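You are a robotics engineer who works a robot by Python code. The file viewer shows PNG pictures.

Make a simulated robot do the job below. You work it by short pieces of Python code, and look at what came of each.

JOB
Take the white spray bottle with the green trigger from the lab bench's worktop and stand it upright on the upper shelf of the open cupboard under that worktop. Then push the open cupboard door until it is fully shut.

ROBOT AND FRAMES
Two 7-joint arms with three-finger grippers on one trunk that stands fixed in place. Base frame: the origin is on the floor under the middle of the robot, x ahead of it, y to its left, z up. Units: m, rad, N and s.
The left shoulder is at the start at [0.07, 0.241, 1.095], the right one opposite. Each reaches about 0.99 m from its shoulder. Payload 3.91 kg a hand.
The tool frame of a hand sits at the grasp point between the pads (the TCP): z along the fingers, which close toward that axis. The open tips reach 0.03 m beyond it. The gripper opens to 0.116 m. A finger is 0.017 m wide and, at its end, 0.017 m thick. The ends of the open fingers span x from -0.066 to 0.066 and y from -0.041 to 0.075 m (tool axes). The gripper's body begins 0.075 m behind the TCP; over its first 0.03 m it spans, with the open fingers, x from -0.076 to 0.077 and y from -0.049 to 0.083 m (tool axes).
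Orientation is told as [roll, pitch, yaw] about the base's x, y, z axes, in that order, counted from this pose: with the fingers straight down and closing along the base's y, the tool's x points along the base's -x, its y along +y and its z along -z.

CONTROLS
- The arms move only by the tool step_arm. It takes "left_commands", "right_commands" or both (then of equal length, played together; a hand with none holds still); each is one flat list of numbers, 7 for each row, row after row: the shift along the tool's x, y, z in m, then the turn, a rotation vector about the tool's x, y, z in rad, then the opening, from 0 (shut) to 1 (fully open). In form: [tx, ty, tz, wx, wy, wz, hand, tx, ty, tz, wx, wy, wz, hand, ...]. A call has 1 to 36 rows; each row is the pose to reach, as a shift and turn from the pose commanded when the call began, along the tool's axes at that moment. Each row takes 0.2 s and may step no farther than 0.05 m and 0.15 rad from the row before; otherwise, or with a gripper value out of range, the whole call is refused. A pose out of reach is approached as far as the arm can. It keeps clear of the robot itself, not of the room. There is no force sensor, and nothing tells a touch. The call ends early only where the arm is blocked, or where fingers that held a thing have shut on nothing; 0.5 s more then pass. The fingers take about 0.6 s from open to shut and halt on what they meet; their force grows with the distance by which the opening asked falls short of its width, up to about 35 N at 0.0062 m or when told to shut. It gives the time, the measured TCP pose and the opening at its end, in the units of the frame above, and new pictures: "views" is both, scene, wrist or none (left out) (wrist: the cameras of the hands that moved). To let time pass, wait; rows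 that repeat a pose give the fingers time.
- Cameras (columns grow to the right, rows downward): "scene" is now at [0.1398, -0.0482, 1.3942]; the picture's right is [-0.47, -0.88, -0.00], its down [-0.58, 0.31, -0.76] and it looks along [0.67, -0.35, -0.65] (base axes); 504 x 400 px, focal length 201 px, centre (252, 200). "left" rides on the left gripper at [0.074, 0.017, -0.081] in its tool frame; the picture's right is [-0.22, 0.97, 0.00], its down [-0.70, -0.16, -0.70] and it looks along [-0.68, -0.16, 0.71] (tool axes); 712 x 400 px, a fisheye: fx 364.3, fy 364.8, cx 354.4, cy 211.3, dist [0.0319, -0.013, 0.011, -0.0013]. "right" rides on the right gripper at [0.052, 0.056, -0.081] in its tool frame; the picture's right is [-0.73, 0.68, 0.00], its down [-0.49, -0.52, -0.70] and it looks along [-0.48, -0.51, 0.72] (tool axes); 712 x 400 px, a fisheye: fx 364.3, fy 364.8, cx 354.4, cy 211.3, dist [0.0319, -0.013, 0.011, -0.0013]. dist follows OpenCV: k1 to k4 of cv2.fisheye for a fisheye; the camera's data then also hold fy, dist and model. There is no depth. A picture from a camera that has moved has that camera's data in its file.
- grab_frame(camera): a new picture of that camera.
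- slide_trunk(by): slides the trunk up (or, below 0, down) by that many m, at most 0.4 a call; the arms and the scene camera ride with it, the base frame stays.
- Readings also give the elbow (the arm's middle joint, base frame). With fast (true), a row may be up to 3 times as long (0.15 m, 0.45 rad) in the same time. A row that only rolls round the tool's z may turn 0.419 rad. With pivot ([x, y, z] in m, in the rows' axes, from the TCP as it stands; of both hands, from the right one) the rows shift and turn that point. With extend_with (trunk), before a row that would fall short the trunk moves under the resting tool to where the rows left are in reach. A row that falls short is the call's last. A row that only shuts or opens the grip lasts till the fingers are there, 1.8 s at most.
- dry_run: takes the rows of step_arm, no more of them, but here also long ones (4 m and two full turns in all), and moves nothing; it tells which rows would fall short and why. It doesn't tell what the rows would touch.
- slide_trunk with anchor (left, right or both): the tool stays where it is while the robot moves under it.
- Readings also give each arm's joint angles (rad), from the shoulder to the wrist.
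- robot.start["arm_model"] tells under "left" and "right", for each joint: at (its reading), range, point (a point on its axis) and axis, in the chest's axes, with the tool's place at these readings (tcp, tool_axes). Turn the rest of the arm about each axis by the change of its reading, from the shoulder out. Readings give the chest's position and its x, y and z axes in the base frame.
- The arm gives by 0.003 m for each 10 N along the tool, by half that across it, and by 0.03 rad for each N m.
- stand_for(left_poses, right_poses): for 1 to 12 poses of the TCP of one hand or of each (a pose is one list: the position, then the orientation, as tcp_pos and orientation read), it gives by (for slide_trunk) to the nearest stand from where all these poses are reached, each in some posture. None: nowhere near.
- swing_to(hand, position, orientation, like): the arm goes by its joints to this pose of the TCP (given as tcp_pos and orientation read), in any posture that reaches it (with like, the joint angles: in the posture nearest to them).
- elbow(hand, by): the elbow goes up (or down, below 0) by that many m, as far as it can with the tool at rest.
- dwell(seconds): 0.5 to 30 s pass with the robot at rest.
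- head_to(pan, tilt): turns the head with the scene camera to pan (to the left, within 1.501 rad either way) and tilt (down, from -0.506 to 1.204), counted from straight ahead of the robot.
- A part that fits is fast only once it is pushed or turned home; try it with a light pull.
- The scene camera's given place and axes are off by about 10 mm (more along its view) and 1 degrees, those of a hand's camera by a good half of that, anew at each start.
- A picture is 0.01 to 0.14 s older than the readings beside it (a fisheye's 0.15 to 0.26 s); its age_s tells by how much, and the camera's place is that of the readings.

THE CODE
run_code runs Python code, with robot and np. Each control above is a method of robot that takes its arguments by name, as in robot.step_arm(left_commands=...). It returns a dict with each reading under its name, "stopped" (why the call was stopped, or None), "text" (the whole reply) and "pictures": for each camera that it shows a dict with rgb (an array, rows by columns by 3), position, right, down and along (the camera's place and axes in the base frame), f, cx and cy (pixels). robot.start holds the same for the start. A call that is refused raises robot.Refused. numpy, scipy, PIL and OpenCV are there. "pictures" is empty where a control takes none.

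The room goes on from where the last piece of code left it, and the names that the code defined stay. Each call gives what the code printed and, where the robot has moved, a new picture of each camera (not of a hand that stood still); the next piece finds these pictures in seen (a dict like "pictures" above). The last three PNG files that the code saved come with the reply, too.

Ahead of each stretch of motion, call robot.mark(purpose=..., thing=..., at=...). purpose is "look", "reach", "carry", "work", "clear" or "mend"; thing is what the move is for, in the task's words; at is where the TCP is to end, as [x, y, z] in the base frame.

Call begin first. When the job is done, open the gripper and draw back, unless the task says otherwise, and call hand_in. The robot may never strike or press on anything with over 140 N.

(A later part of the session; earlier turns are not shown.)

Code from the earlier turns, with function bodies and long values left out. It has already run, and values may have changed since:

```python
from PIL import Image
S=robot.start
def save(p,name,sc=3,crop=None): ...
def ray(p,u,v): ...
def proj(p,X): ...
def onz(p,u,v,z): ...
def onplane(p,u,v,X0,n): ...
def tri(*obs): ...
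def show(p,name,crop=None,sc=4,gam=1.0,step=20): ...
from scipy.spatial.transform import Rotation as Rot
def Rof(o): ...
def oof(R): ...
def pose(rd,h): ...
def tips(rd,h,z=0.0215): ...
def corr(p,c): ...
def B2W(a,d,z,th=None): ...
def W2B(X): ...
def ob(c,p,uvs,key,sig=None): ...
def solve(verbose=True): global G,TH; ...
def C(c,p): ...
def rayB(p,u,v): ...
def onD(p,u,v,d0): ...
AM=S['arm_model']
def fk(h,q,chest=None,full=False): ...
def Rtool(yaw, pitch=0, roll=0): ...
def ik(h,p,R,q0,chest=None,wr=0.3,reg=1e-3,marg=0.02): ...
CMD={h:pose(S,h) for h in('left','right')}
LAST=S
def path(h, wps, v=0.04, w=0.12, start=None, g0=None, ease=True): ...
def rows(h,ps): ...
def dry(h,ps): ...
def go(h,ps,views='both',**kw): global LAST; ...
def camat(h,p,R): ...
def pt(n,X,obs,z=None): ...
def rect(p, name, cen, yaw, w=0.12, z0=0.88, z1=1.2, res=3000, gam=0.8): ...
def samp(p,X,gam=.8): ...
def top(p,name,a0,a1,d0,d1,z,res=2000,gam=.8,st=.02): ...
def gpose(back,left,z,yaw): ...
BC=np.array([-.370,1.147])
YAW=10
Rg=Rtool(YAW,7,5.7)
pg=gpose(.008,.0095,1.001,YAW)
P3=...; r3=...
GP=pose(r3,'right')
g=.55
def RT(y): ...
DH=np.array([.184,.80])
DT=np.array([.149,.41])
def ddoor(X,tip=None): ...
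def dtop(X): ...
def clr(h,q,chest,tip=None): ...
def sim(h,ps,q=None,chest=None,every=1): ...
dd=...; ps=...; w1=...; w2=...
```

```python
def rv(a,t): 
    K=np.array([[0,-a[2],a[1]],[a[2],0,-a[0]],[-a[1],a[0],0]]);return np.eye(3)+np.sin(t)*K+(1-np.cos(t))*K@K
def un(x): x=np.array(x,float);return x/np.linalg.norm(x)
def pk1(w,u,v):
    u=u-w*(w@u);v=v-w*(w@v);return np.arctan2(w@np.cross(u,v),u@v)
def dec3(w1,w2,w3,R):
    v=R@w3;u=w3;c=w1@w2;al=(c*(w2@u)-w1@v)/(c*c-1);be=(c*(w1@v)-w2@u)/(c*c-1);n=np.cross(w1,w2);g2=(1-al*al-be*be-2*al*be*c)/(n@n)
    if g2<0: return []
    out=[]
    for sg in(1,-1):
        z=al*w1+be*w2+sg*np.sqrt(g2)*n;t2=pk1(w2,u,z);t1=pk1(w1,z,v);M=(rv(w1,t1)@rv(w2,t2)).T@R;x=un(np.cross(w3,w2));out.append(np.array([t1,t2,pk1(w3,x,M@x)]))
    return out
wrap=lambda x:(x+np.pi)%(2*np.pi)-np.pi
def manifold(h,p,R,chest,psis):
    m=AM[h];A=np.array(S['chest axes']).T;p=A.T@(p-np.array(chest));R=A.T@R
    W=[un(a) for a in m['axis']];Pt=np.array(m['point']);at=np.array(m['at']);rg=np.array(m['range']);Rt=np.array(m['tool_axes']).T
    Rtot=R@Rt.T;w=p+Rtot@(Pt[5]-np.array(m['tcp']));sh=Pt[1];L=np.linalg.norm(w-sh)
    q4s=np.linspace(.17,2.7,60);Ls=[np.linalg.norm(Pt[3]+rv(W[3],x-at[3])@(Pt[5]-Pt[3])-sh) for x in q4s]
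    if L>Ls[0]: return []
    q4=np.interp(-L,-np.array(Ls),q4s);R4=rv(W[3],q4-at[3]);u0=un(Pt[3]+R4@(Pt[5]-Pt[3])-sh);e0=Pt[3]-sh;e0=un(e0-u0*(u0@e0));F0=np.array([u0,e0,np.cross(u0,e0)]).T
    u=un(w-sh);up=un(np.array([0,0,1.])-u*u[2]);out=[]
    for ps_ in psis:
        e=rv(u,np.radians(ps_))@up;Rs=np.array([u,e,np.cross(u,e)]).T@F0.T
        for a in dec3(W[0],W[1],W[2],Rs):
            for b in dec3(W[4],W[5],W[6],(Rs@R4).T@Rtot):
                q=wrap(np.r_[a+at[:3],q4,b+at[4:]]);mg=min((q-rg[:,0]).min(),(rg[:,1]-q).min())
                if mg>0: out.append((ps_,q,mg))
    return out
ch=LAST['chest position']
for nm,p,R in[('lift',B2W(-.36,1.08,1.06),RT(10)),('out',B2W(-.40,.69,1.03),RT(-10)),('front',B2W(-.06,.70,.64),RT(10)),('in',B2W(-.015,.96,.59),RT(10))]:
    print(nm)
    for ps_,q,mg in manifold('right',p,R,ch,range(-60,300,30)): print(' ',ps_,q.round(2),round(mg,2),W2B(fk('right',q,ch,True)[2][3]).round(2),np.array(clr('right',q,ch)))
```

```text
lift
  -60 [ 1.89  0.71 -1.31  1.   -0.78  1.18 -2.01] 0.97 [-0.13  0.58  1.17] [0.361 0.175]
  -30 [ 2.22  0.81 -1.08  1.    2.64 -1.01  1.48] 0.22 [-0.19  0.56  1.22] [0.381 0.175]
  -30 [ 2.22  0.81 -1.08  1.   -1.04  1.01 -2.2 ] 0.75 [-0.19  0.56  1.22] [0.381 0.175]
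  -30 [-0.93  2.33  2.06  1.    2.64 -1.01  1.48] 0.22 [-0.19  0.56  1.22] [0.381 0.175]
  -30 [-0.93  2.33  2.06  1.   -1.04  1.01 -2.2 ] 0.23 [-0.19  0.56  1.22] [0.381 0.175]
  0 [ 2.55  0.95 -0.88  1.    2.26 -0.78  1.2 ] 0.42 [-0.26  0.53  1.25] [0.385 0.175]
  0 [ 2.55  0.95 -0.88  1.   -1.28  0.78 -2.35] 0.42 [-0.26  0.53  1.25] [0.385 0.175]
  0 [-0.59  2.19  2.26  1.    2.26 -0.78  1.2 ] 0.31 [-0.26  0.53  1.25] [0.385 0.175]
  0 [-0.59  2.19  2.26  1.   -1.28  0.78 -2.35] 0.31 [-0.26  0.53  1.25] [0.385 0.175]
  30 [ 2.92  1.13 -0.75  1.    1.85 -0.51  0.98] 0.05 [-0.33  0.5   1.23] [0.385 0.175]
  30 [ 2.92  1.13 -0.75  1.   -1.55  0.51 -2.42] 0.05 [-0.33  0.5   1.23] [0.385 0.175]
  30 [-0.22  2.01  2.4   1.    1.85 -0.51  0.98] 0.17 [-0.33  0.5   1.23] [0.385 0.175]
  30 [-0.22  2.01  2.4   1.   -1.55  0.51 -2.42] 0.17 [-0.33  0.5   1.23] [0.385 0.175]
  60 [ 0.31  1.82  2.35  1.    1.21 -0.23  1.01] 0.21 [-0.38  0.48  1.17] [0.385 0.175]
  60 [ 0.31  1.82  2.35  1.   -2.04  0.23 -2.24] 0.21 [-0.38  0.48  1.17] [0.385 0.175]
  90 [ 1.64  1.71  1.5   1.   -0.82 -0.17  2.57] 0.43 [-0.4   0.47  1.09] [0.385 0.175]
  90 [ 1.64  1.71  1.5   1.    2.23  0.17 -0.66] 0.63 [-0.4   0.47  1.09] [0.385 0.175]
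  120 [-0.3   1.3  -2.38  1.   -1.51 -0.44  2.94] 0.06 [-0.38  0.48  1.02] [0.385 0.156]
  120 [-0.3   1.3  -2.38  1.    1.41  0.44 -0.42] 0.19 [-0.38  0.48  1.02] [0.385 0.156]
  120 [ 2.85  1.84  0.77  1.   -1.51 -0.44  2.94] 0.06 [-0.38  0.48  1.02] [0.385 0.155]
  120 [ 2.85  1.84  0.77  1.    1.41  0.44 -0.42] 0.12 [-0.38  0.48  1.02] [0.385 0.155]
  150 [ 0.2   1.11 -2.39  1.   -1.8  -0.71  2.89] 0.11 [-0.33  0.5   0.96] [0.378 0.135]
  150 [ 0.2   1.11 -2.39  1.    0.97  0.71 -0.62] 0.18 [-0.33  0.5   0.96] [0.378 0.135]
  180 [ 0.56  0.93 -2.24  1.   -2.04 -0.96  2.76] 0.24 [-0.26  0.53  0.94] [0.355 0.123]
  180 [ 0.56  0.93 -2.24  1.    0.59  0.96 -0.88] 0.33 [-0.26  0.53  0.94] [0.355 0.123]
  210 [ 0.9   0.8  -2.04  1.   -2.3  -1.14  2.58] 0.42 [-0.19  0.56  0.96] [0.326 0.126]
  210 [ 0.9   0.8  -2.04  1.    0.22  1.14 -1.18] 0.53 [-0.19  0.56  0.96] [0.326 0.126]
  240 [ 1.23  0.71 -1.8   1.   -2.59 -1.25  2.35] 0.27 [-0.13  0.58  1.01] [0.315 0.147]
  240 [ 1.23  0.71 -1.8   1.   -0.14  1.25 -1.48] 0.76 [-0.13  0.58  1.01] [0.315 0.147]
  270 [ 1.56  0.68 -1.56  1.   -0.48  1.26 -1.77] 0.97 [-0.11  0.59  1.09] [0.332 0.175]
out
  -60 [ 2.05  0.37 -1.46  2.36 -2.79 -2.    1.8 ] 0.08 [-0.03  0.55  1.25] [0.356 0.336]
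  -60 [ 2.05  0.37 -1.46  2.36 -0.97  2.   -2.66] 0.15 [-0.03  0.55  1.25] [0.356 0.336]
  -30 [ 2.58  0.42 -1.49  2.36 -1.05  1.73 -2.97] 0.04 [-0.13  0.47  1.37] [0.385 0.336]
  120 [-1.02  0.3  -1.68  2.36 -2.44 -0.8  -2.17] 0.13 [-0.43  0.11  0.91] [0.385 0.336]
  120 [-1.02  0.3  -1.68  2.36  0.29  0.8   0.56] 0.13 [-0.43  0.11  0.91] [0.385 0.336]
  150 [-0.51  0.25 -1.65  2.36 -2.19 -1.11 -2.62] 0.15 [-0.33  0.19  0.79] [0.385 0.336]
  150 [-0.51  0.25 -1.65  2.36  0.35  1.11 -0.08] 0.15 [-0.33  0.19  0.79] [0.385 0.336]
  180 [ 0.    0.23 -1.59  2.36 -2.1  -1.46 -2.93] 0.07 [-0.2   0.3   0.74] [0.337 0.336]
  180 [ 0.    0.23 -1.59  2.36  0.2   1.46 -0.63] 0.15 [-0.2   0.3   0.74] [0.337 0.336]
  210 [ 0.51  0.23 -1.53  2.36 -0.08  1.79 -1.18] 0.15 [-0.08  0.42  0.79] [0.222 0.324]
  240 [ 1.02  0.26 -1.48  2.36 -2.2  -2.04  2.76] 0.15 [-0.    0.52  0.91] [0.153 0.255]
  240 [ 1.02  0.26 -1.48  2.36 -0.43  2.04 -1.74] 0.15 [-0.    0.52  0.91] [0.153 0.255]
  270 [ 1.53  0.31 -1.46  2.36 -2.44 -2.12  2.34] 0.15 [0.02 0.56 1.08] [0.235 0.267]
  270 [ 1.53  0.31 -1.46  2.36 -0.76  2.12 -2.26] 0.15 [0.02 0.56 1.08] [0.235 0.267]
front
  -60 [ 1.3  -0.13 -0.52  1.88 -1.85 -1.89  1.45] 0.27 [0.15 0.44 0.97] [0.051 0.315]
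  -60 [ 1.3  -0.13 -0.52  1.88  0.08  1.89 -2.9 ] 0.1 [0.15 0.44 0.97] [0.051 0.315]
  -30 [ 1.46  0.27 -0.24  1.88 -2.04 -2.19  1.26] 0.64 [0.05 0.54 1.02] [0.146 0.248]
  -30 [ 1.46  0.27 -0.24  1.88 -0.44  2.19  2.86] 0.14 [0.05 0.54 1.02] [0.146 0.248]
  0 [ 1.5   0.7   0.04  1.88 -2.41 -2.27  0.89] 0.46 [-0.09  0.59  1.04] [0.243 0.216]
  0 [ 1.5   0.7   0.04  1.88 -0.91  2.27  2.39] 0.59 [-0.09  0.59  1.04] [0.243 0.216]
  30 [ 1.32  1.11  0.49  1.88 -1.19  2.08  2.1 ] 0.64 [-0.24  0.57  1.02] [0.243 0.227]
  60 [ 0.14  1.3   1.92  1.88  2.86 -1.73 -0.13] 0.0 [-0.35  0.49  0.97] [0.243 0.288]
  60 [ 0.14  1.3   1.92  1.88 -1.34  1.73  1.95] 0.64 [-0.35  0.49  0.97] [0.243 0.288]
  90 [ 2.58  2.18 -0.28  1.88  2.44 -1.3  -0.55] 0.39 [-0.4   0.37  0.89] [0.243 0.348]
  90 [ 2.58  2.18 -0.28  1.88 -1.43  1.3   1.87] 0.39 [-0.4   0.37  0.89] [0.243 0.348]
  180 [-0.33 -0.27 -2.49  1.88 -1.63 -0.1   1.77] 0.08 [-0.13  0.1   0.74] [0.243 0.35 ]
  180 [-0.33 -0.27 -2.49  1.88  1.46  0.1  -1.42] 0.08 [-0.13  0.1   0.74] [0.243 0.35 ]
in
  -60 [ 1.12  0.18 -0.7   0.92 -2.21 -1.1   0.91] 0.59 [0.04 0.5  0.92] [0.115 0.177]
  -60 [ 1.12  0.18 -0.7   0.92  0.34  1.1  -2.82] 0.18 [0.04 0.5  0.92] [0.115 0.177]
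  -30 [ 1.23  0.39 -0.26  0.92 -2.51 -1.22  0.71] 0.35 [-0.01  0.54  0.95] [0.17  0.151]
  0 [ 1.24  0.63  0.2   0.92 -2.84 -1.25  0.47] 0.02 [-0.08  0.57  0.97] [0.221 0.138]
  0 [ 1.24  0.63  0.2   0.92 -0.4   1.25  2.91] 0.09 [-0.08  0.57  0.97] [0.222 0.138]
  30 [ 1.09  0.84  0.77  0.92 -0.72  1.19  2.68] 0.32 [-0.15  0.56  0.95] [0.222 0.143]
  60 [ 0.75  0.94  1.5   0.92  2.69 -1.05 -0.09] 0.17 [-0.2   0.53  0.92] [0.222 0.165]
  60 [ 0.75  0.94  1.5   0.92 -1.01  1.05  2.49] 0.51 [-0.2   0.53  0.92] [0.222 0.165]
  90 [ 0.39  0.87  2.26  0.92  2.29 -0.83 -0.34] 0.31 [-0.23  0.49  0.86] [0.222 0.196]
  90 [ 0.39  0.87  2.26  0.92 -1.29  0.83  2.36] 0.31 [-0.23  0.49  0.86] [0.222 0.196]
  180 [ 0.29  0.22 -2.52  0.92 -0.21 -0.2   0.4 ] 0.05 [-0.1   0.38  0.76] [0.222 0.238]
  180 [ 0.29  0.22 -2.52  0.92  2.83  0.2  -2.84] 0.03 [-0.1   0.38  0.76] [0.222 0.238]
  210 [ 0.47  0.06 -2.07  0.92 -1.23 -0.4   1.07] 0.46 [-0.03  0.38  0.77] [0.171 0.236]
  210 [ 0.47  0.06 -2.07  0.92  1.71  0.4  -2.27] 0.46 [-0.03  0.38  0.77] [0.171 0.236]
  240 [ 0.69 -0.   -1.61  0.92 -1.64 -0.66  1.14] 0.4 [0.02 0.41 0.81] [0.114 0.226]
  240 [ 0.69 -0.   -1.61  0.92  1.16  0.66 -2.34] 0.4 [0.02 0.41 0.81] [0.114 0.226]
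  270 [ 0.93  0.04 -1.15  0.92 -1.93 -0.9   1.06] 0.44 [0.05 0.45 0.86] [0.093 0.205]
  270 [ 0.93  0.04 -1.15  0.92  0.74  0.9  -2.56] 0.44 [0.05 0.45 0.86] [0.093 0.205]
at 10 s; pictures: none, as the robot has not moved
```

```python
def clr(h,q,chest,tip=None):
    p,R,pts=fk(h,q,chest,full=True);pp=[W2B(pts[i]) for i in(1,3,5)];L=[a+(b-a)*t for a,b in zip(pp,pp[1:]) for t in np.linspace(0,1,15)]
    return round(float(min(ddoor(x,tip) for x in L)),3),round(float(min(dtop(x) for x in L)),3)
lift=(B2W(-.364,1.115,1.05),RT(10));outp=(B2W(-.33,.68,1.04),RT(20))
for sw in(180,205):
  q=[x[1] for x in manifold('right',*lift,ch,[sw]) if x[1][5]>0][0];print(sw,q,W2B(fk('right',q,ch,True)[2][3]))
  q1=sim('right',path('right',[(*outp,g)],start=lift),q,ch,3)
  for dz in(-.3,-.4):
    ch2=np.array(ch)+[0,0,dz];print(dz)
    sim('right',path('right',[(B2W(-.12,.725,.635),RT(25),g),(B2W(0,.96,.62),RT(20),g),(B2W(0,.96,.585),RT(20),g)],start=(outp[0]+[0,0,dz],outp[1])),q1,ch2,2)
```

```text
180 [ 0.7234  1.0159 -2.3782  0.7429  0.7205  0.8422 -0.9946] [-0.2576  0.5452  0.9794]
[-0.36  1.1   1.05] [ 0.6   0.97 -2.29  0.89  0.68  0.9  -0.94] elb [-0.26  0.53  0.95] wr [-0.4   0.88  1.08] 0.0 0.0 (0.358, 0.119)
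[-0.35  0.98  1.05] [ 0.23  0.76 -2.    1.46  0.57  1.17 -0.82] elb [-0.27  0.46  0.86] wr [-0.4   0.76  1.07] 0.0 0.0 (0.352, 0.138)
[-0.34  0.86  1.04] [ 0.03  0.58 -1.81  1.85  0.59  1.38 -0.81] elb [-0.27  0.39  0.8 ] wr [-0.41  0.64  1.07] 0.0 0.0 (0.356, 0.203)
[-0.33  0.74  1.04] [-0.11  0.4  -1.62  2.15  0.68  1.55 -0.84] elb [-0.27  0.32  0.77] wr [-0.41  0.53  1.07] 0.0 0.0 (0.362, 0.291)
[-0.33  0.68  1.04] [-0.16  0.31 -1.52  2.27  0.76  1.63 -0.86] elb [-0.26  0.28  0.76] wr [-0.41  0.47  1.07] 0.0 0.0 (0.365, 0.34)
-0.3
[-0.31  0.68  0.73] [-0.14  0.26 -1.55  2.3   0.74  1.61 -0.86] elb [-0.25  0.27  0.45] wr [-0.39  0.47  0.76] 0.0 0.0 (0.321, 0.319)
[-0.25  0.69  0.69] [-0.09  0.11 -1.71  2.39  0.67  1.52 -0.87] elb [-0.19  0.25  0.43] wr [-0.33  0.48  0.72] 0.0 0.0 (0.321, 0.326)
[-0.18  0.7   0.66] [-0.04 -0.02 -1.88  2.41  0.57  1.41 -0.9 ] elb [-0.14  0.23  0.42] wr [-0.27  0.5   0.68] 0.0 0.0 (0.321, 0.328)
[-0.11  0.73  0.63] [ 0.03 -0.09 -2.07  2.37  0.43  1.31 -0.9 ] elb [-0.1   0.23  0.43] wr [-0.2   0.53  0.66] 0.0 0.0 (0.282, 0.315)
[-0.07  0.8   0.63] [ 0.18 -0.06 -2.19  2.22  0.28  1.23 -0.87] elb [-0.06  0.28  0.43] wr [-0.16  0.59  0.66] 0.0 0.0 (0.231, 0.273)
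[-0.03  0.87  0.63] [ 0.33 -0.   -2.25  2.01  0.2   1.14 -0.85] elb [-0.04  0.33  0.45] wr [-0.12  0.66  0.66] 0.0 0.0 (0.192, 0.234)
[-0.01  0.94  0.63] [ 0.48  0.06 -2.28  1.77  0.16  1.02 -0.85] elb [-0.02  0.39  0.48] wr [-0.09  0.73  0.65] 0.0 0.0 (0.161, 0.212)
[0.   0.96 0.58] [ 0.49  0.05 -2.27  1.65  0.24  0.88 -0.89] elb [-0.02  0.39  0.48] wr [-0.08  0.75  0.61] 0.0 0.0 (0.157, 0.249)
-0.4
[-0.31  0.68  0.64] [-0.15  0.29 -1.55  2.31  0.74  1.62 -0.84] elb [-0.25  0.28  0.35] wr [-0.39  0.47  0.67] 0.0 0.0 (0.321, 0.358)
[-0.24  0.69  0.64] [-0.1   0.23 -1.72  2.42  0.61  1.58 -0.74] elb [-0.23  0.28  0.34] wr [-0.32  0.48  0.67] 0.0 0.0 (0.321, 0.351)
[-0.17  0.71  0.64] [-0.05  0.21 -1.93  2.47  0.45  1.52 -0.65] elb [-0.2   0.29  0.34] wr [-0.25  0.5   0.66] 0.0 0.0 (0.321, 0.335)
[-0.1   0.74  0.63] [ 0.04  0.21 -2.16  2.43  0.27  1.46 -0.58] elb [-0.17  0.32  0.34] wr [-0.19  0.54  0.66] 0.0 0.0 (0.319, 0.308)
[-0.06  0.8   0.63] [ 0.17  0.25 -2.31  2.26  0.13  1.37 -0.53] elb [-0.15  0.36  0.35] wr [-0.15  0.6   0.66] 0.0 0.0 (0.285, 0.265)
[-0.03  0.87  0.63] [ 0.31  0.28 -2.41  2.06  0.07  1.27 -0.52] elb [-0.12  0.4   0.37] wr [-0.12  0.67  0.66] 0.0 0.0 (0.256, 0.229)
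[-0.01  0.94  0.63] [ 0.46  0.31 -2.48  1.83  0.04  1.14 -0.52] elb [-0.09  0.44  0.4 ] wr [-0.09  0.73  0.65] 0.0 0.0 (0.229, 0.211)
[0.   0.96 0.58] [ 0.46  0.27 -2.46  1.74  0.08  1.02 -0.53] elb [-0.08  0.43  0.39] wr [-0.08  0.75  0.61] 0.0 0.0 (0.218, 0.249)
205 [ 0.9409  0.9122 -2.1514  0.7429  0.3833  0.9721 -1.1861] [-0.2157  0.5629  0.9893]
[-0.36  1.1   1.05] [ 0.85  0.86 -2.11  0.89  0.36  1.05 -1.15] elb [-0.21  0.56  0.96] wr [-0.4   0.88  1.08] 0.0 0.0 (0.339, 0.12)
[-0.35  0.98  1.05] [ 0.53  0.66 -1.93  1.46  0.31  1.38 -1.08] elb [-0.2   0.5   0.87] wr [-0.4   0.76  1.07] 0.0 0.0 (0.315, 0.134)
[-0.34  0.86  1.04] [ 0.32  0.52 -1.78  1.85  0.34  1.63 -1.07] elb [-0.2   0.44  0.81] wr [-0.41  0.64  1.07] 0.0 0.0 (0.314, 0.199)
[-0.33  0.74  1.04] [ 0.17  0.39 -1.6   2.15  0.43  1.84 -1.08] elb [-0.2   0.38  0.77] wr [-0.41  0.53  1.07] 0.0 0.0 (0.323, 0.289)
[-0.33  0.68  1.04] [ 0.11  0.32 -1.49  2.27  0.5   1.94 -1.09] elb [-0.2   0.35  0.76] wr [-0.41  0.47  1.07] 0.0 0.0 (0.328, 0.338)
-0.3
[-0.31  0.68  0.73] [ 0.12  0.27 -1.52  2.3   0.49  1.92 -1.1 ] elb [-0.19  0.34  0.45] wr [-0.39  0.47  0.76] 0.0 0.0 (0.318, 0.319)
[-0.25  0.69  0.69] [ 0.18  0.08 -1.64  2.39  0.44  1.82 -1.13] elb [-0.12  0.31  0.44] wr [-0.33  0.48  0.72] 0.0 0.0 (0.274, 0.326)
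[-0.18  0.7   0.66] [ 0.23 -0.1  -1.78  2.41  0.38  1.69 -1.17] elb [-0.05  0.28  0.44] wr [-0.27  0.5   0.68] 0.0 0.0 (0.23, 0.328)
[-0.11  0.73  0.63] [ 0.3  -0.21 -1.92  2.37  0.29  1.56 -1.2 ] elb [-0.    0.27  0.45] wr [-0.2   0.53  0.66] 0.0 0.0 (0.196, 0.315)
[-0.07  0.8   0.63] [ 0.43 -0.21 -2.02  2.22  0.17  1.42 -1.19] elb [0.03 0.3  0.47] wr [-0.16  0.59  0.66] 0.0 0.0 (0.148, 0.273)
[-0.03  0.87  0.63] [ 0.56 -0.16 -2.07  2.01  0.11  1.29 -1.17] elb [0.05 0.35 0.49] wr [-0.12  0.66  0.66] 0.0 0.0 (0.11, 0.234)
[-0.01  0.94  0.63] [ 0.69 -0.09 -2.08  1.77  0.08  1.13 -1.17] elb [0.06 0.39 0.52] wr [-0.09  0.73  0.65] 0.0 0.0 (0.083, 0.212)
[0.   0.96 0.58] [ 0.69 -0.08 -2.05  1.65  0.17  1.01 -1.21] elb [0.06 0.39 0.52] wr [-0.08  0.75  0.61] 0.0 0.0 (0.084, 0.249)
-0.4
[-0.31  0.68  0.64] [ 0.12  0.3  -1.53  2.31  0.48  1.93 -1.08] elb [-0.19  0.35  0.35] wr [-0.39  0.47  0.67] 0.0 0.0 (0.319, 0.358)
[-0.24  0.69  0.64] [ 0.17  0.19 -1.69  2.42  0.39  1.87 -1.  ] elb [-0.15  0.34  0.34] wr [-0.32  0.48  0.67] 0.0 0.0 (0.296, 0.351)
[-0.17  0.71  0.64] [ 0.22  0.11 -1.89  2.47  0.26  1.79 -0.95] elb [-0.11  0.33  0.34] wr [-0.25  0.5   0.66] 0.0 0.0 (0.258, 0.335)
[-0.1   0.74  0.63] [ 0.29  0.05 -2.1   2.43  0.11  1.69 -0.9 ] elb [-0.07  0.34  0.35] wr [-0.19  0.54  0.66] 0.0 0.0 (0.219, 0.308)
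[-0.06  0.8   0.63] [ 0.41  0.05 -2.22  2.26  0.    1.55 -0.88] elb [-0.04  0.37  0.37] wr [-0.15  0.6   0.66] 0.0 0.0 (0.181, 0.265)
[-0.03  0.87  0.63] [ 0.53  0.07 -2.28  2.06 -0.04  1.41 -0.86] elb [-0.01  0.4   0.39] wr [-0.12  0.67  0.66] 0.0 0.0 (0.152, 0.229)
[-0.01  0.94  0.63] [ 0.66  0.1  -2.31  1.83 -0.06  1.25 -0.86] elb [0.01 0.43 0.42] wr [-0.09  0.73  0.65] 0.0 0.0 (0.134, 0.211)
[0.   0.96 0.58] [ 0.65  0.07 -2.28  1.74  0.    1.12 -0.88] elb [0.01 0.42 0.42] wr [-0.08  0.75  0.61] 0.0 0.0 (0.127, 0.249)
at 10 s; pictures: none, as the robot has not moved
```

```python
robot.mark(purpose='carry',thing='white spray bottle with the green trigger',at=[float(x) for x in B2W(0,.96,.59)])
r4=go('right',path('right',[(gpose(.012,.0095,1.03,10),RT(10),g),(B2W(-.364,1.11,1.065),RT(10),g)],v=.025))
P4=r4['pictures'];show(P4['scene'],'a.png',(370,75,480,195),8,.8,10)
Image.fromarray(np.vstack([P3['right']['rgb'],P4['right']['rgb']])).save('b.png')
print(Rot.from_matrix(Rg.T@pose(r4,'right')[1]).as_rotvec(degrees=True))
```

```text
stopped None B [-0.3607  1.1096  1.0653] err 0.0033 0.0021 w 0.077 q [2.136, 0.852, -1.077, 0.845, -1.038, 0.956, -2.079] elbowB [-0.1886  0.5704  1.2011] chest [0.004, -0.0056, 1.0953]
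[0.1063 0.0554 0.0135]
at 12 s; pictures: scene, right, a.png, b.png
```

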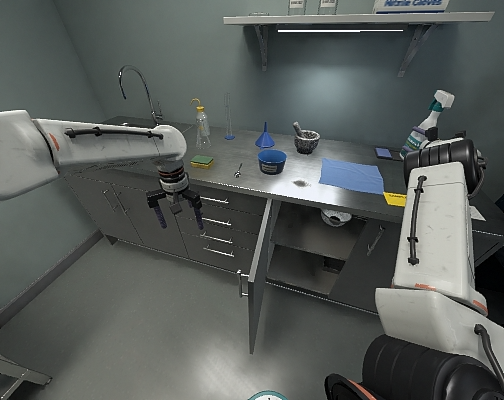

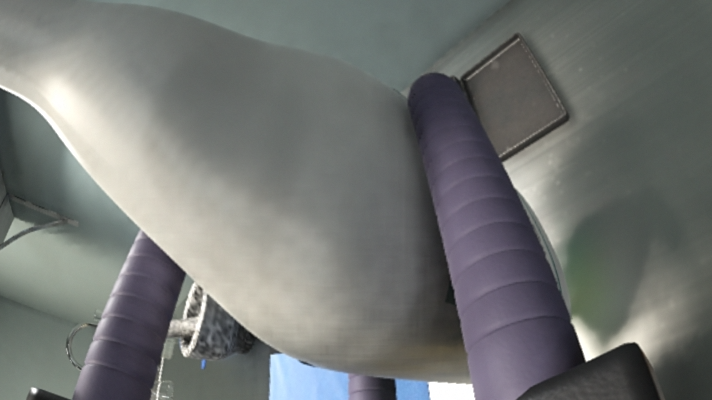

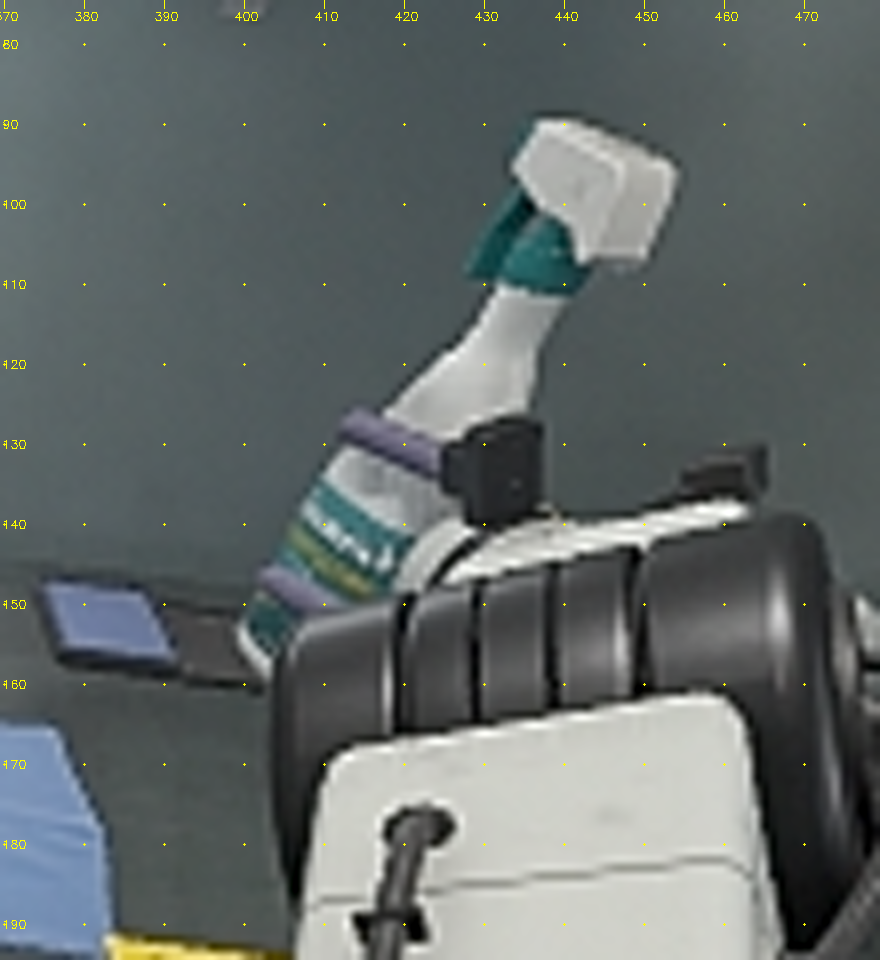

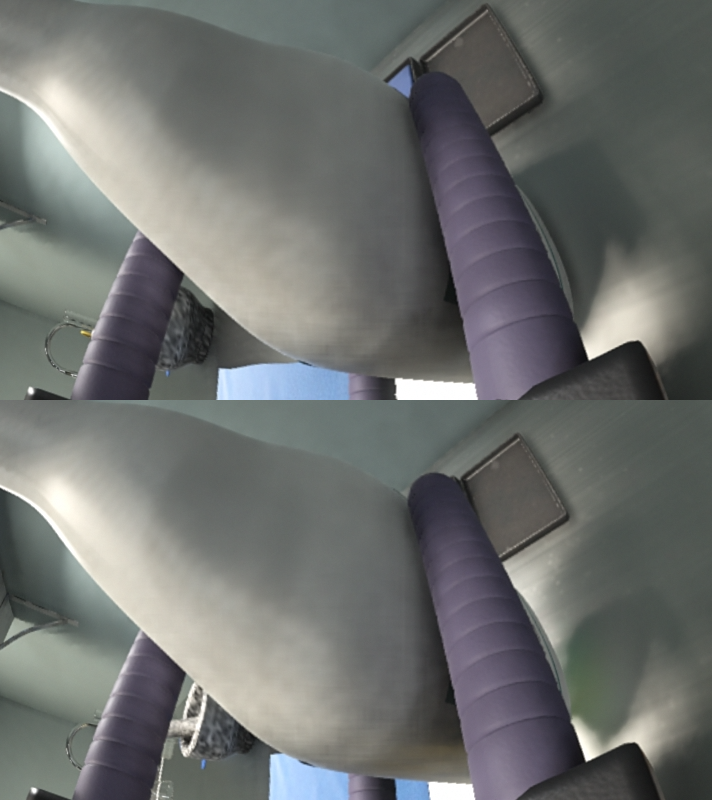

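```python
def rep(res,h='right'):
    global LAST
    LAST=res;p,R=pose(res,h)
    print('stopped',res['stopped'],'B',W2B(p),'w',res[h+'_width'],'q',res[h+'_joint angles'],'elbowB',W2B(res[h+'_elbow']),'chest',res['chest position'])
r5=robot.elbow(hand='right',by=-0.24);rep(r5);print(r5['text'])
```

```text
stopped None B [-0.3606  1.11    1.0648] w 0.077 q [0.85, 0.922, -2.213, 0.843, 0.429, 0.998, -1.075] elbowB [-0.2252  0.5583  0.976 ] chest [0.0053, -0.004, 1.0954]
clock: 16.2
left_tcp_pos: [0.6465, -0.0802, 0.9725]
left_orientation: [0.002, 0.002, 0.001]
left_width: 0.1164
left_joint angles: [2.323, -0.171, 0.628, 1.215, 0.023, -1.386, 1.103]
left_elbow: [0.3515, 0.158, 1.323]
right_tcp_pos: [0.5295, -1.0401, 1.0648]
right_orientation: [-0.683, 1.413, 1.843]
right_width: 0.077
right_joint angles: [0.85, 0.922, -2.213, 0.843, 0.429, 0.998, -1.075]
right_elbow: [0.2353, -0.5541, 0.976]
right hand out of reach, approached as far as the arm can: row 1
trunk travel left (down, up): [-0.632, 0.208]
chest position: [0.0053, -0.004, 1.0954]
chest axes: [[1.0, 0.0, -0.0044], [0.0, 1.0, 0.0046], [0.0044, -0.0046, 1.0]]
head pan, tilt: [-0.489, 0.707]
at 16 s; pictures: scene
```

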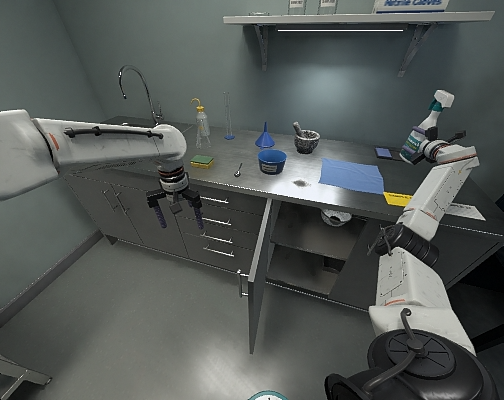

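```python
CMD['right']=(pose(r5,'right')[0],RT(10))
ps=path('right',[(B2W(-.35,.87,1.06),RT(15),g),(B2W(-.34,.665,1.04),RT(20),g)])
dd=dry('right',ps);sim('right',ps,every=3)
if dd.get('every row is in reach') or 'every row' in dd['text']:
    r6=go('right',ps);P6=r6['pictures'];show(P6['scene'],'a.png',None,3,.8,20)
```

```text
every row is in reach
[-0.36  1.09  1.06] [ 0.78  0.89 -2.17  0.94  0.41  1.05 -1.05] elb [-0.22  0.55  0.96] wr [-0.4   0.87  1.09] 0.0 0.0 (0.342, 0.127)
[-0.35  0.98  1.06] [ 0.47  0.71 -1.96  1.46  0.36  1.34 -0.99] elb [-0.22  0.5   0.87] wr [-0.4   0.76  1.09] 0.0 0.0 (0.327, 0.143)
[-0.35  0.87  1.06] [ 0.27  0.57 -1.8   1.82  0.38  1.57 -0.98] elb [-0.22  0.44  0.81] wr [-0.41  0.65  1.09] 0.0 0.0 (0.327, 0.202)
[-0.34  0.76  1.05] [ 0.12  0.44 -1.62  2.1   0.47  1.76 -1.01] elb [-0.22  0.38  0.78] wr [-0.41  0.54  1.08] 0.0 0.0 (0.333, 0.28)
[-0.34  0.66  1.04] [ 0.03  0.31 -1.44  2.28  0.59  1.91 -1.06] elb [-0.22  0.33  0.75] wr [-0.42  0.46  1.07] 0.0 0.0 (0.339, 0.353)
stopped None B [-0.3441  0.6642  1.0383] err 0.0046 0.0071 w 0.077 q [0.026, 0.321, -1.428, 2.274, 0.595, 1.92, -1.075] elbowB [-0.2217  0.3216  0.7553] chest [0.0041, -0.0027, 1.0944]
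at 19 s; pictures: scene, right, a.png
```

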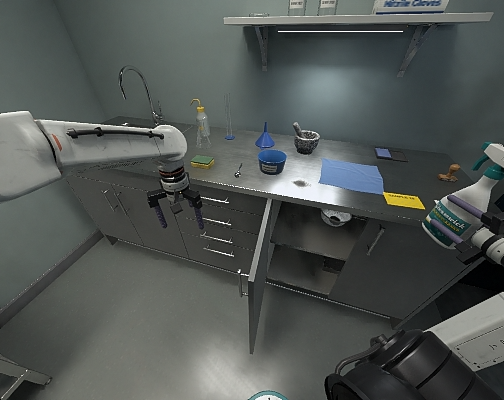

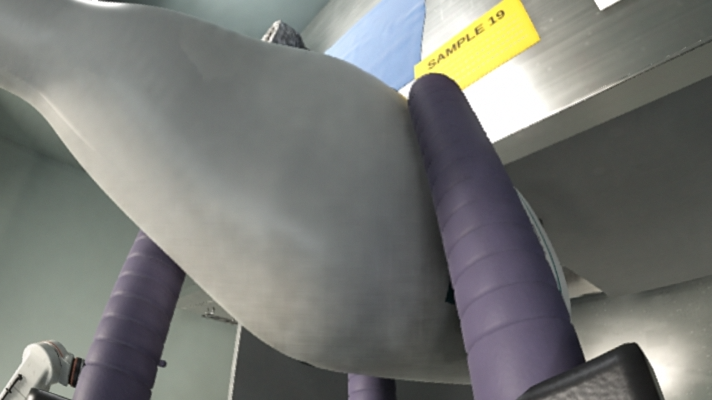

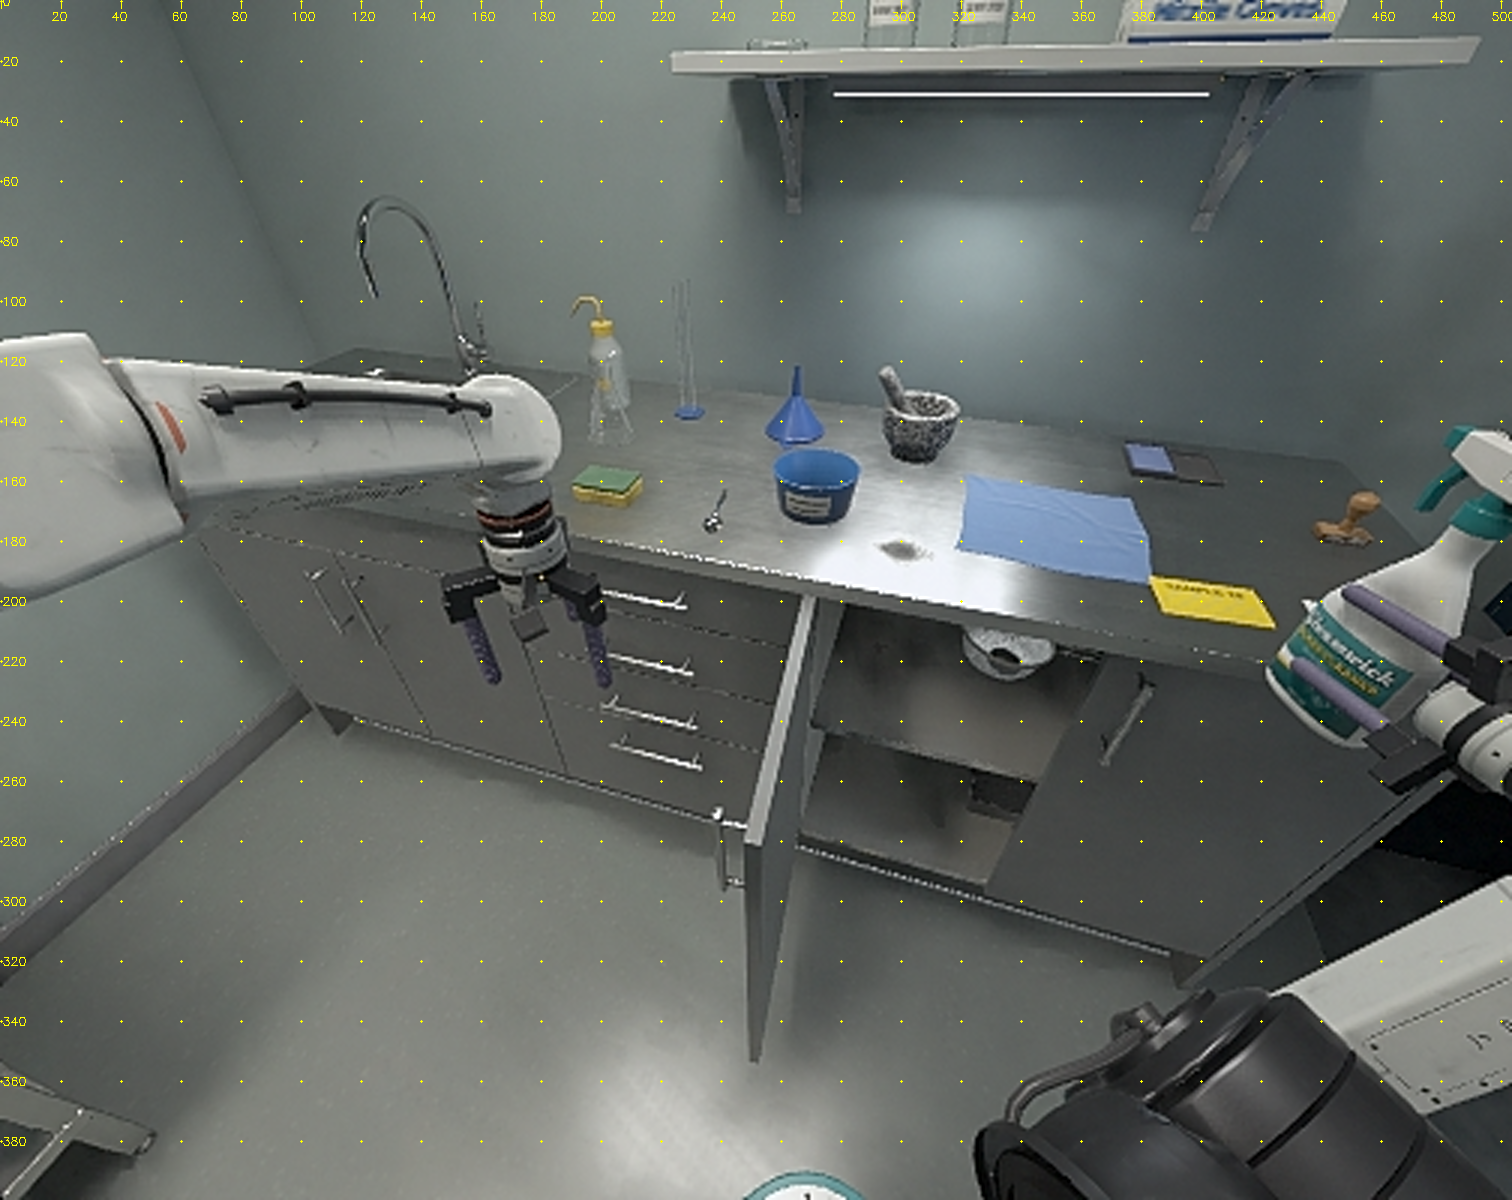

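```python
p6,R6=pose(r6,'right')
BOT=GP[1].T@(B2W(*BC,G['zt'])-GP[0]);print('bottle base in tool',BOT)
bb=W2B(p6+R6@BOT);print(bb)
rect(C('scene',P6['scene']),'b.png',bb[:2],20-90,.12,.92,1.26)
robot.mark(purpose='look',thing='room under the arm in front of the cupboard',at=[float(x) for x in p6])
r7=robot.head_to(pan=-0.75,tilt=1.2);rep(r7);show(r7['pictures']['scene'],'a.png',None,3,.7,20)
```

```text
bottle base in tool [-0.0864  0.0169  0.0158]
[-0.3508  0.6717  0.9494]
stopped None B [-0.3439  0.6638  1.0382] w 0.077 q [0.031, 0.318, -1.426, 2.276, 0.597, 1.918, -1.075] elbowB [-0.2209  0.3271  0.7531] chest [0.004, -0.0025, 1.0944]
at 21 s; pictures: scene, b.png, a.png
```

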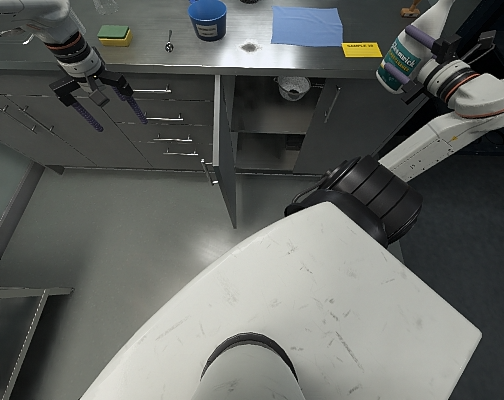

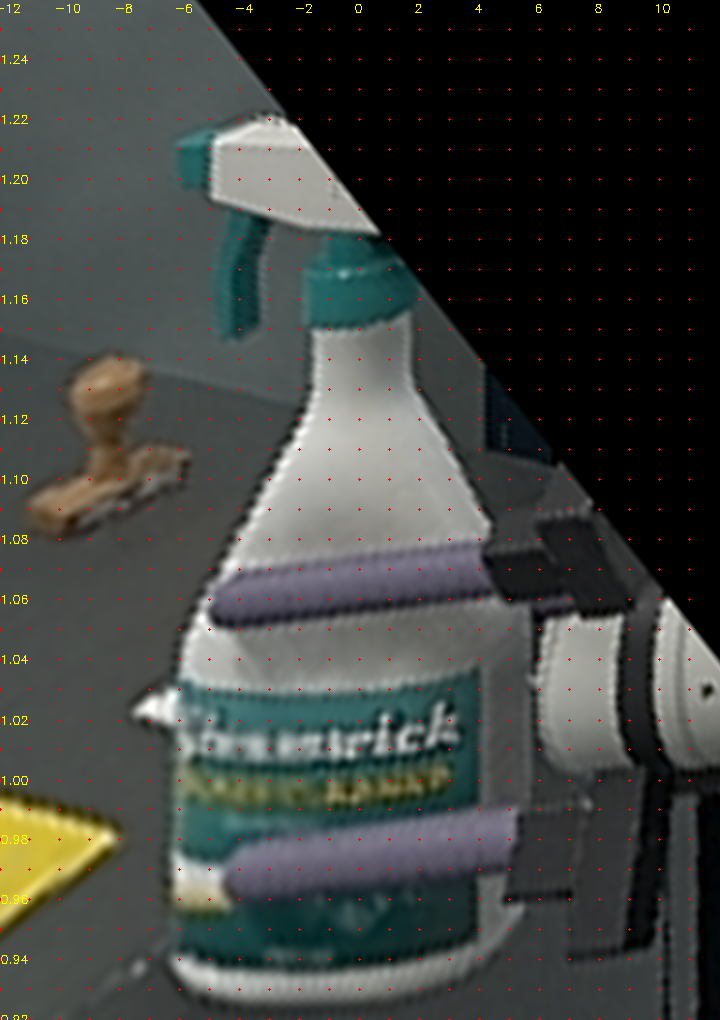

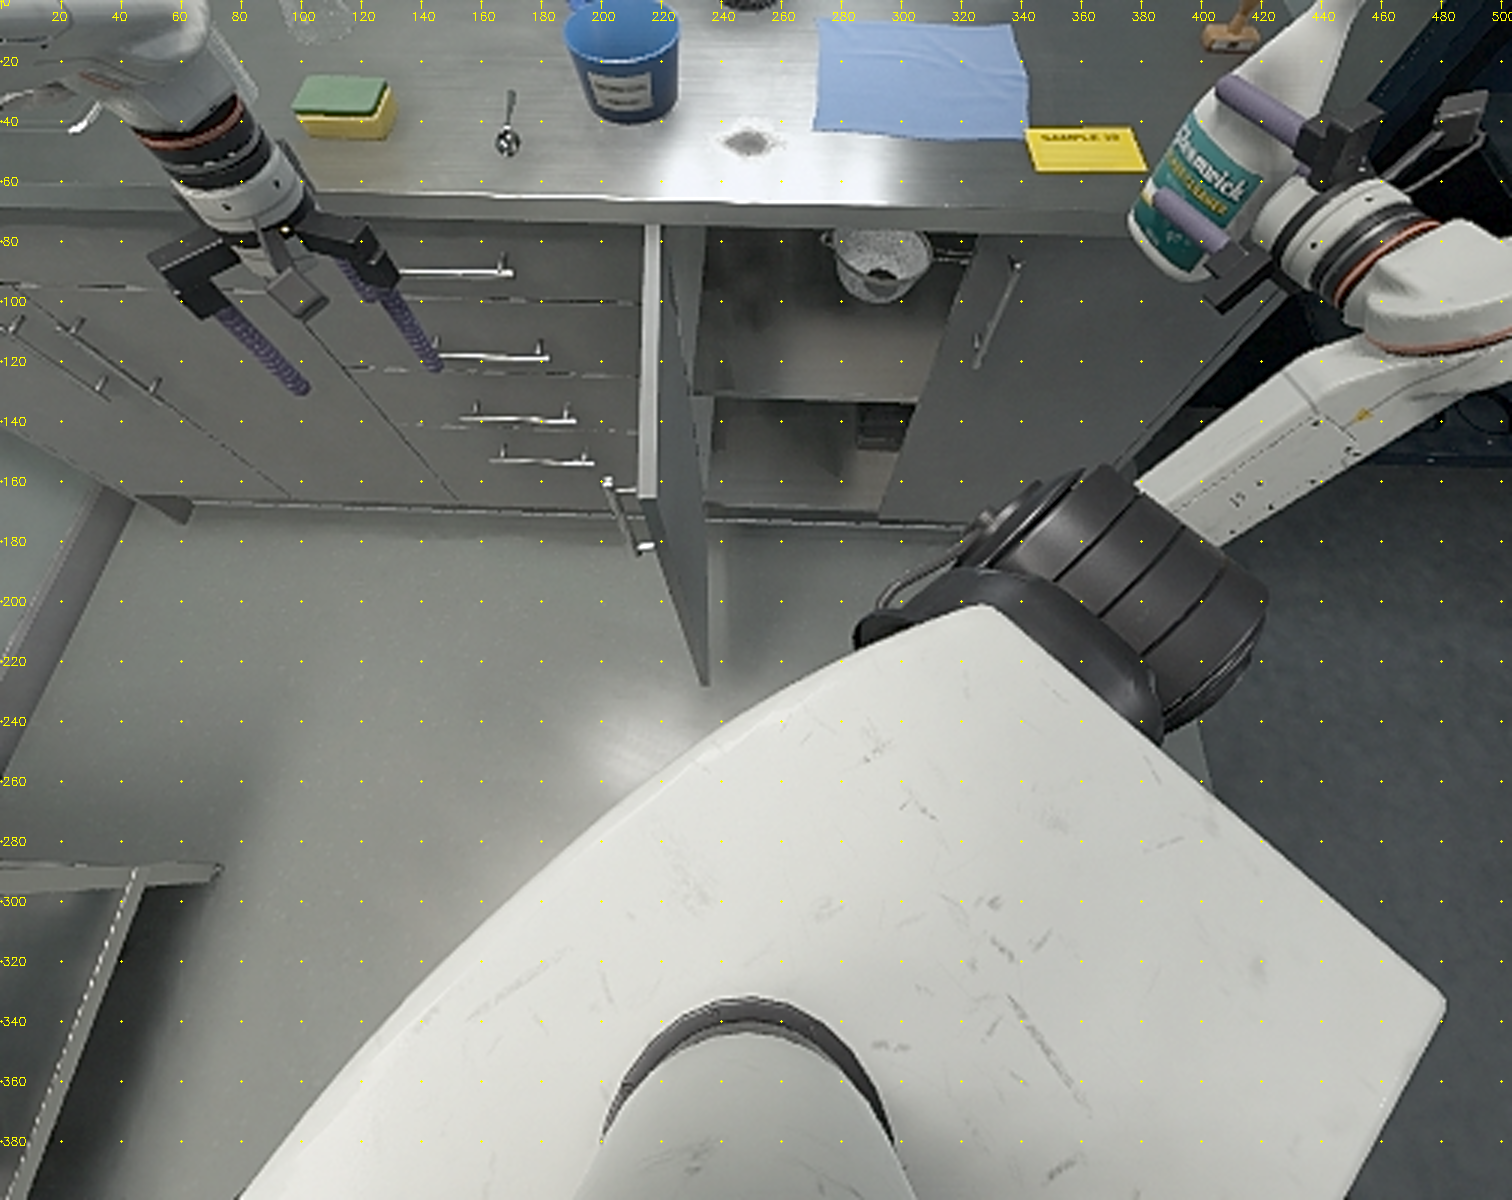

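```python
ch=np.array(LAST['chest position']);p6,R6=pose(LAST,'right')
for dz in(-.3,-.35,-.4):
    ch2=ch+[0,0,dz];print(dz)
    sim('right',path('right',[(B2W(-.2,.69,.66),RT(28),g),(B2W(-.125,.76,.63),RT(27),g),(B2W(-.03,.96,.62),RT(24),g),(B2W(-.03,.96,.585),RT(24),g)],start=(p6+[0,0,dz],R6)),None,ch2,3)
c7=C('scene',r7['pictures']['scene'])
for uv in[(150,330),(200,272),(250,235),(285,215),(400,255)]: print(onz(c7,*uv,0),onz(c7,*uv,.3))
```

```text
-0.3
[-0.33  0.66  0.73] [ 0.05  0.28 -1.46  2.29  0.59  1.9  -1.08] elb [-0.21  0.32  0.45] wr [-0.41  0.46  0.76] 0.0 0.0 (0.32, 0.334)
[-0.23  0.68  0.67] [ 0.12  0.05 -1.65  2.37  0.55  1.79 -1.15] elb [-0.12  0.29  0.43] wr [-0.33  0.48  0.7 ] 0.0 0.0 (0.288, 0.333)
[-0.14  0.74  0.63] [ 0.23 -0.09 -1.88  2.31  0.4   1.6  -1.18] elb [-0.05  0.29  0.44] wr [-0.24  0.54  0.66] 0.0 0.0 (0.226, 0.306)
[-0.08  0.84  0.63] [ 0.41 -0.06 -2.03  2.08  0.25  1.42 -1.17] elb [-0.01  0.34  0.46] wr [-0.18  0.63  0.65] 0.0 0.0 (0.165, 0.248)
[-0.04  0.94  0.62] [ 0.61  0.02 -2.1   1.75  0.19  1.22 -1.17] elb [0.01 0.41 0.5 ] wr [-0.13  0.74  0.65] 0.0 0.0 (0.127, 0.212)
[-0.03  0.96  0.58] [ 0.62  0.02 -2.07  1.64  0.26  1.11 -1.23] elb [0.02 0.41 0.5 ] wr [-0.12  0.76  0.61] 0.0 0.0 (0.124, 0.248)
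-0.35
[-0.32  0.66  0.69] [ 0.05  0.29 -1.47  2.3   0.58  1.91 -1.07] elb [-0.21  0.33  0.4 ] wr [-0.4   0.46  0.71] 0.0 0.0 (0.32, 0.35)
[-0.21  0.69  0.66] [ 0.12  0.13 -1.72  2.41  0.5   1.82 -1.04] elb [-0.14  0.31  0.39] wr [-0.31  0.49  0.69] 0.0 0.0 (0.298, 0.332)
[-0.13  0.76  0.63] [ 0.25  0.02 -1.99  2.31  0.31  1.6  -1.03] elb [-0.07  0.32  0.39] wr [-0.23  0.56  0.66] 0.0 0.0 (0.229, 0.293)
[-0.07  0.86  0.63] [ 0.44  0.06 -2.14  2.04  0.17  1.41 -1.01] elb [-0.03  0.38  0.42] wr [-0.17  0.66  0.65] 0.0 0.0 (0.175, 0.234)
[-0.03  0.96  0.6 ] [ 0.61  0.1  -2.19  1.71  0.16  1.18 -1.04] elb [-0.01  0.43  0.46] wr [-0.12  0.76  0.63] 0.0 0.0 (0.146, 0.228)
[-0.03  0.96  0.58] [ 0.6   0.09 -2.17  1.7   0.2   1.15 -1.07] elb [-0.01  0.42  0.45] wr [-0.12  0.76  0.61] 0.0 0.0 (0.145, 0.248)
-0.4
[-0.32  0.66  0.64] [ 0.04  0.31 -1.47  2.3   0.58  1.92 -1.05] elb [-0.22  0.33  0.35] wr [-0.41  0.46  0.67] 0.0 0.0 (0.32, 0.369)
[-0.21  0.69  0.66] [ 0.11  0.27 -1.74  2.42  0.47  1.87 -0.92] elb [-0.18  0.34  0.35] wr [-0.31  0.49  0.69] 0.0 0.0 (0.315, 0.333)
[-0.13  0.76  0.63] [ 0.23  0.16 -2.04  2.33  0.27  1.65 -0.88] elb [-0.11  0.35  0.35] wr [-0.23  0.56  0.66] 0.0 0.0 (0.26, 0.293)
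[-0.07  0.86  0.63] [ 0.42  0.19 -2.23  2.06  0.14  1.46 -0.86] elb [-0.07  0.4   0.38] wr [-0.17  0.66  0.65] 0.0 0.0 (0.211, 0.234)
[-0.03  0.96  0.6 ] [ 0.59  0.21 -2.29  1.74  0.12  1.23 -0.87] elb [-0.04  0.44  0.41] wr [-0.12  0.76  0.63] 0.0 0.0 (0.179, 0.228)
[-0.03  0.96  0.58] [ 0.57  0.19 -2.28  1.73  0.15  1.19 -0.9 ] elb [-0.04  0.44  0.4 ] wr [-0.12  0.76  0.61] 0.0 0.0 (0.177, 0.248)
[0.3135 0.5554 0.    ] [0.2676 0.4222 0.3   ]
[0.3693 0.1497 0.    ] [0.3112 0.1055 0.3   ]
[ 0.327  -0.2465  0.    ] [ 0.2781 -0.2038  0.3   ]
[ 0.2629 -0.5264  0.    ] [ 0.2281 -0.4223  0.3   ]
[-0.4463 -0.8831  0.    ] [-0.3255 -0.7007  0.3   ]
at 21 s; pictures: none, as the robot has not moved
```

```python
robot.mark(purpose='carry',thing='white spray bottle with the green trigger',at=[float(x) for x in B2W(-.03,.96,.59)])
r8=robot.slide_trunk(by=-0.37);rep(r8);print(r8['text'])
r9=robot.head_to(pan=-0.8,tilt=0.55);rep(r9)
s9=r9['pictures']['scene'];show(s9,'a.png',(180,100,420,320),6,.6,10)
```

```text
stopped None B [-0.3449  0.6628  0.6673] w 0.077 q [0.023, 0.318, -1.428, 2.272, 0.606, 1.908, -1.068] elbowB [-0.2204  0.3256  0.3825] chest [0.0028, -0.0021, 0.7258]
clock: 25.5
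left_tcp_pos: [0.6456, -0.0784, 0.6039]
left_orientation: [0.002, 0.0, 0.001]
left_width: 0.1164
left_joint angles: [2.314, -0.176, 0.628, 1.201, 0.024, -1.395, 1.107]
left_elbow: [0.3508, 0.1558, 0.9506]
right_tcp_pos: [0.2245, -0.7126, 0.6673]
right_orientation: [-0.675, 1.419, 2.027]
right_width: 0.077
right_joint angles: [0.023, 0.318, -1.428, 2.272, 0.606, 1.908, -1.068]
right_elbow: [0.0742, -0.3861, 0.3825]
trunk travel left (down, up): [-0.262, 0.578]
chest position: [0.0028, -0.0021, 0.7258]
chest axes: [[1.0, 0.0, -0.0028], [0.0, 1.0, 0.0031], [0.0028, -0.0031, 1.0]]
head pan, tilt: [-0.75, 1.201]
stopped None B [-0.3444  0.6631  0.6671] w 0.077 q [0.023, 0.318, -1.428, 2.272, 0.606, 1.906, -1.07] elbowB [-0.2204  0.3256  0.3825] chest [0.0029, -0.0021, 0.7258]
at 27 s; pictures: scene, right, left, a.png
```

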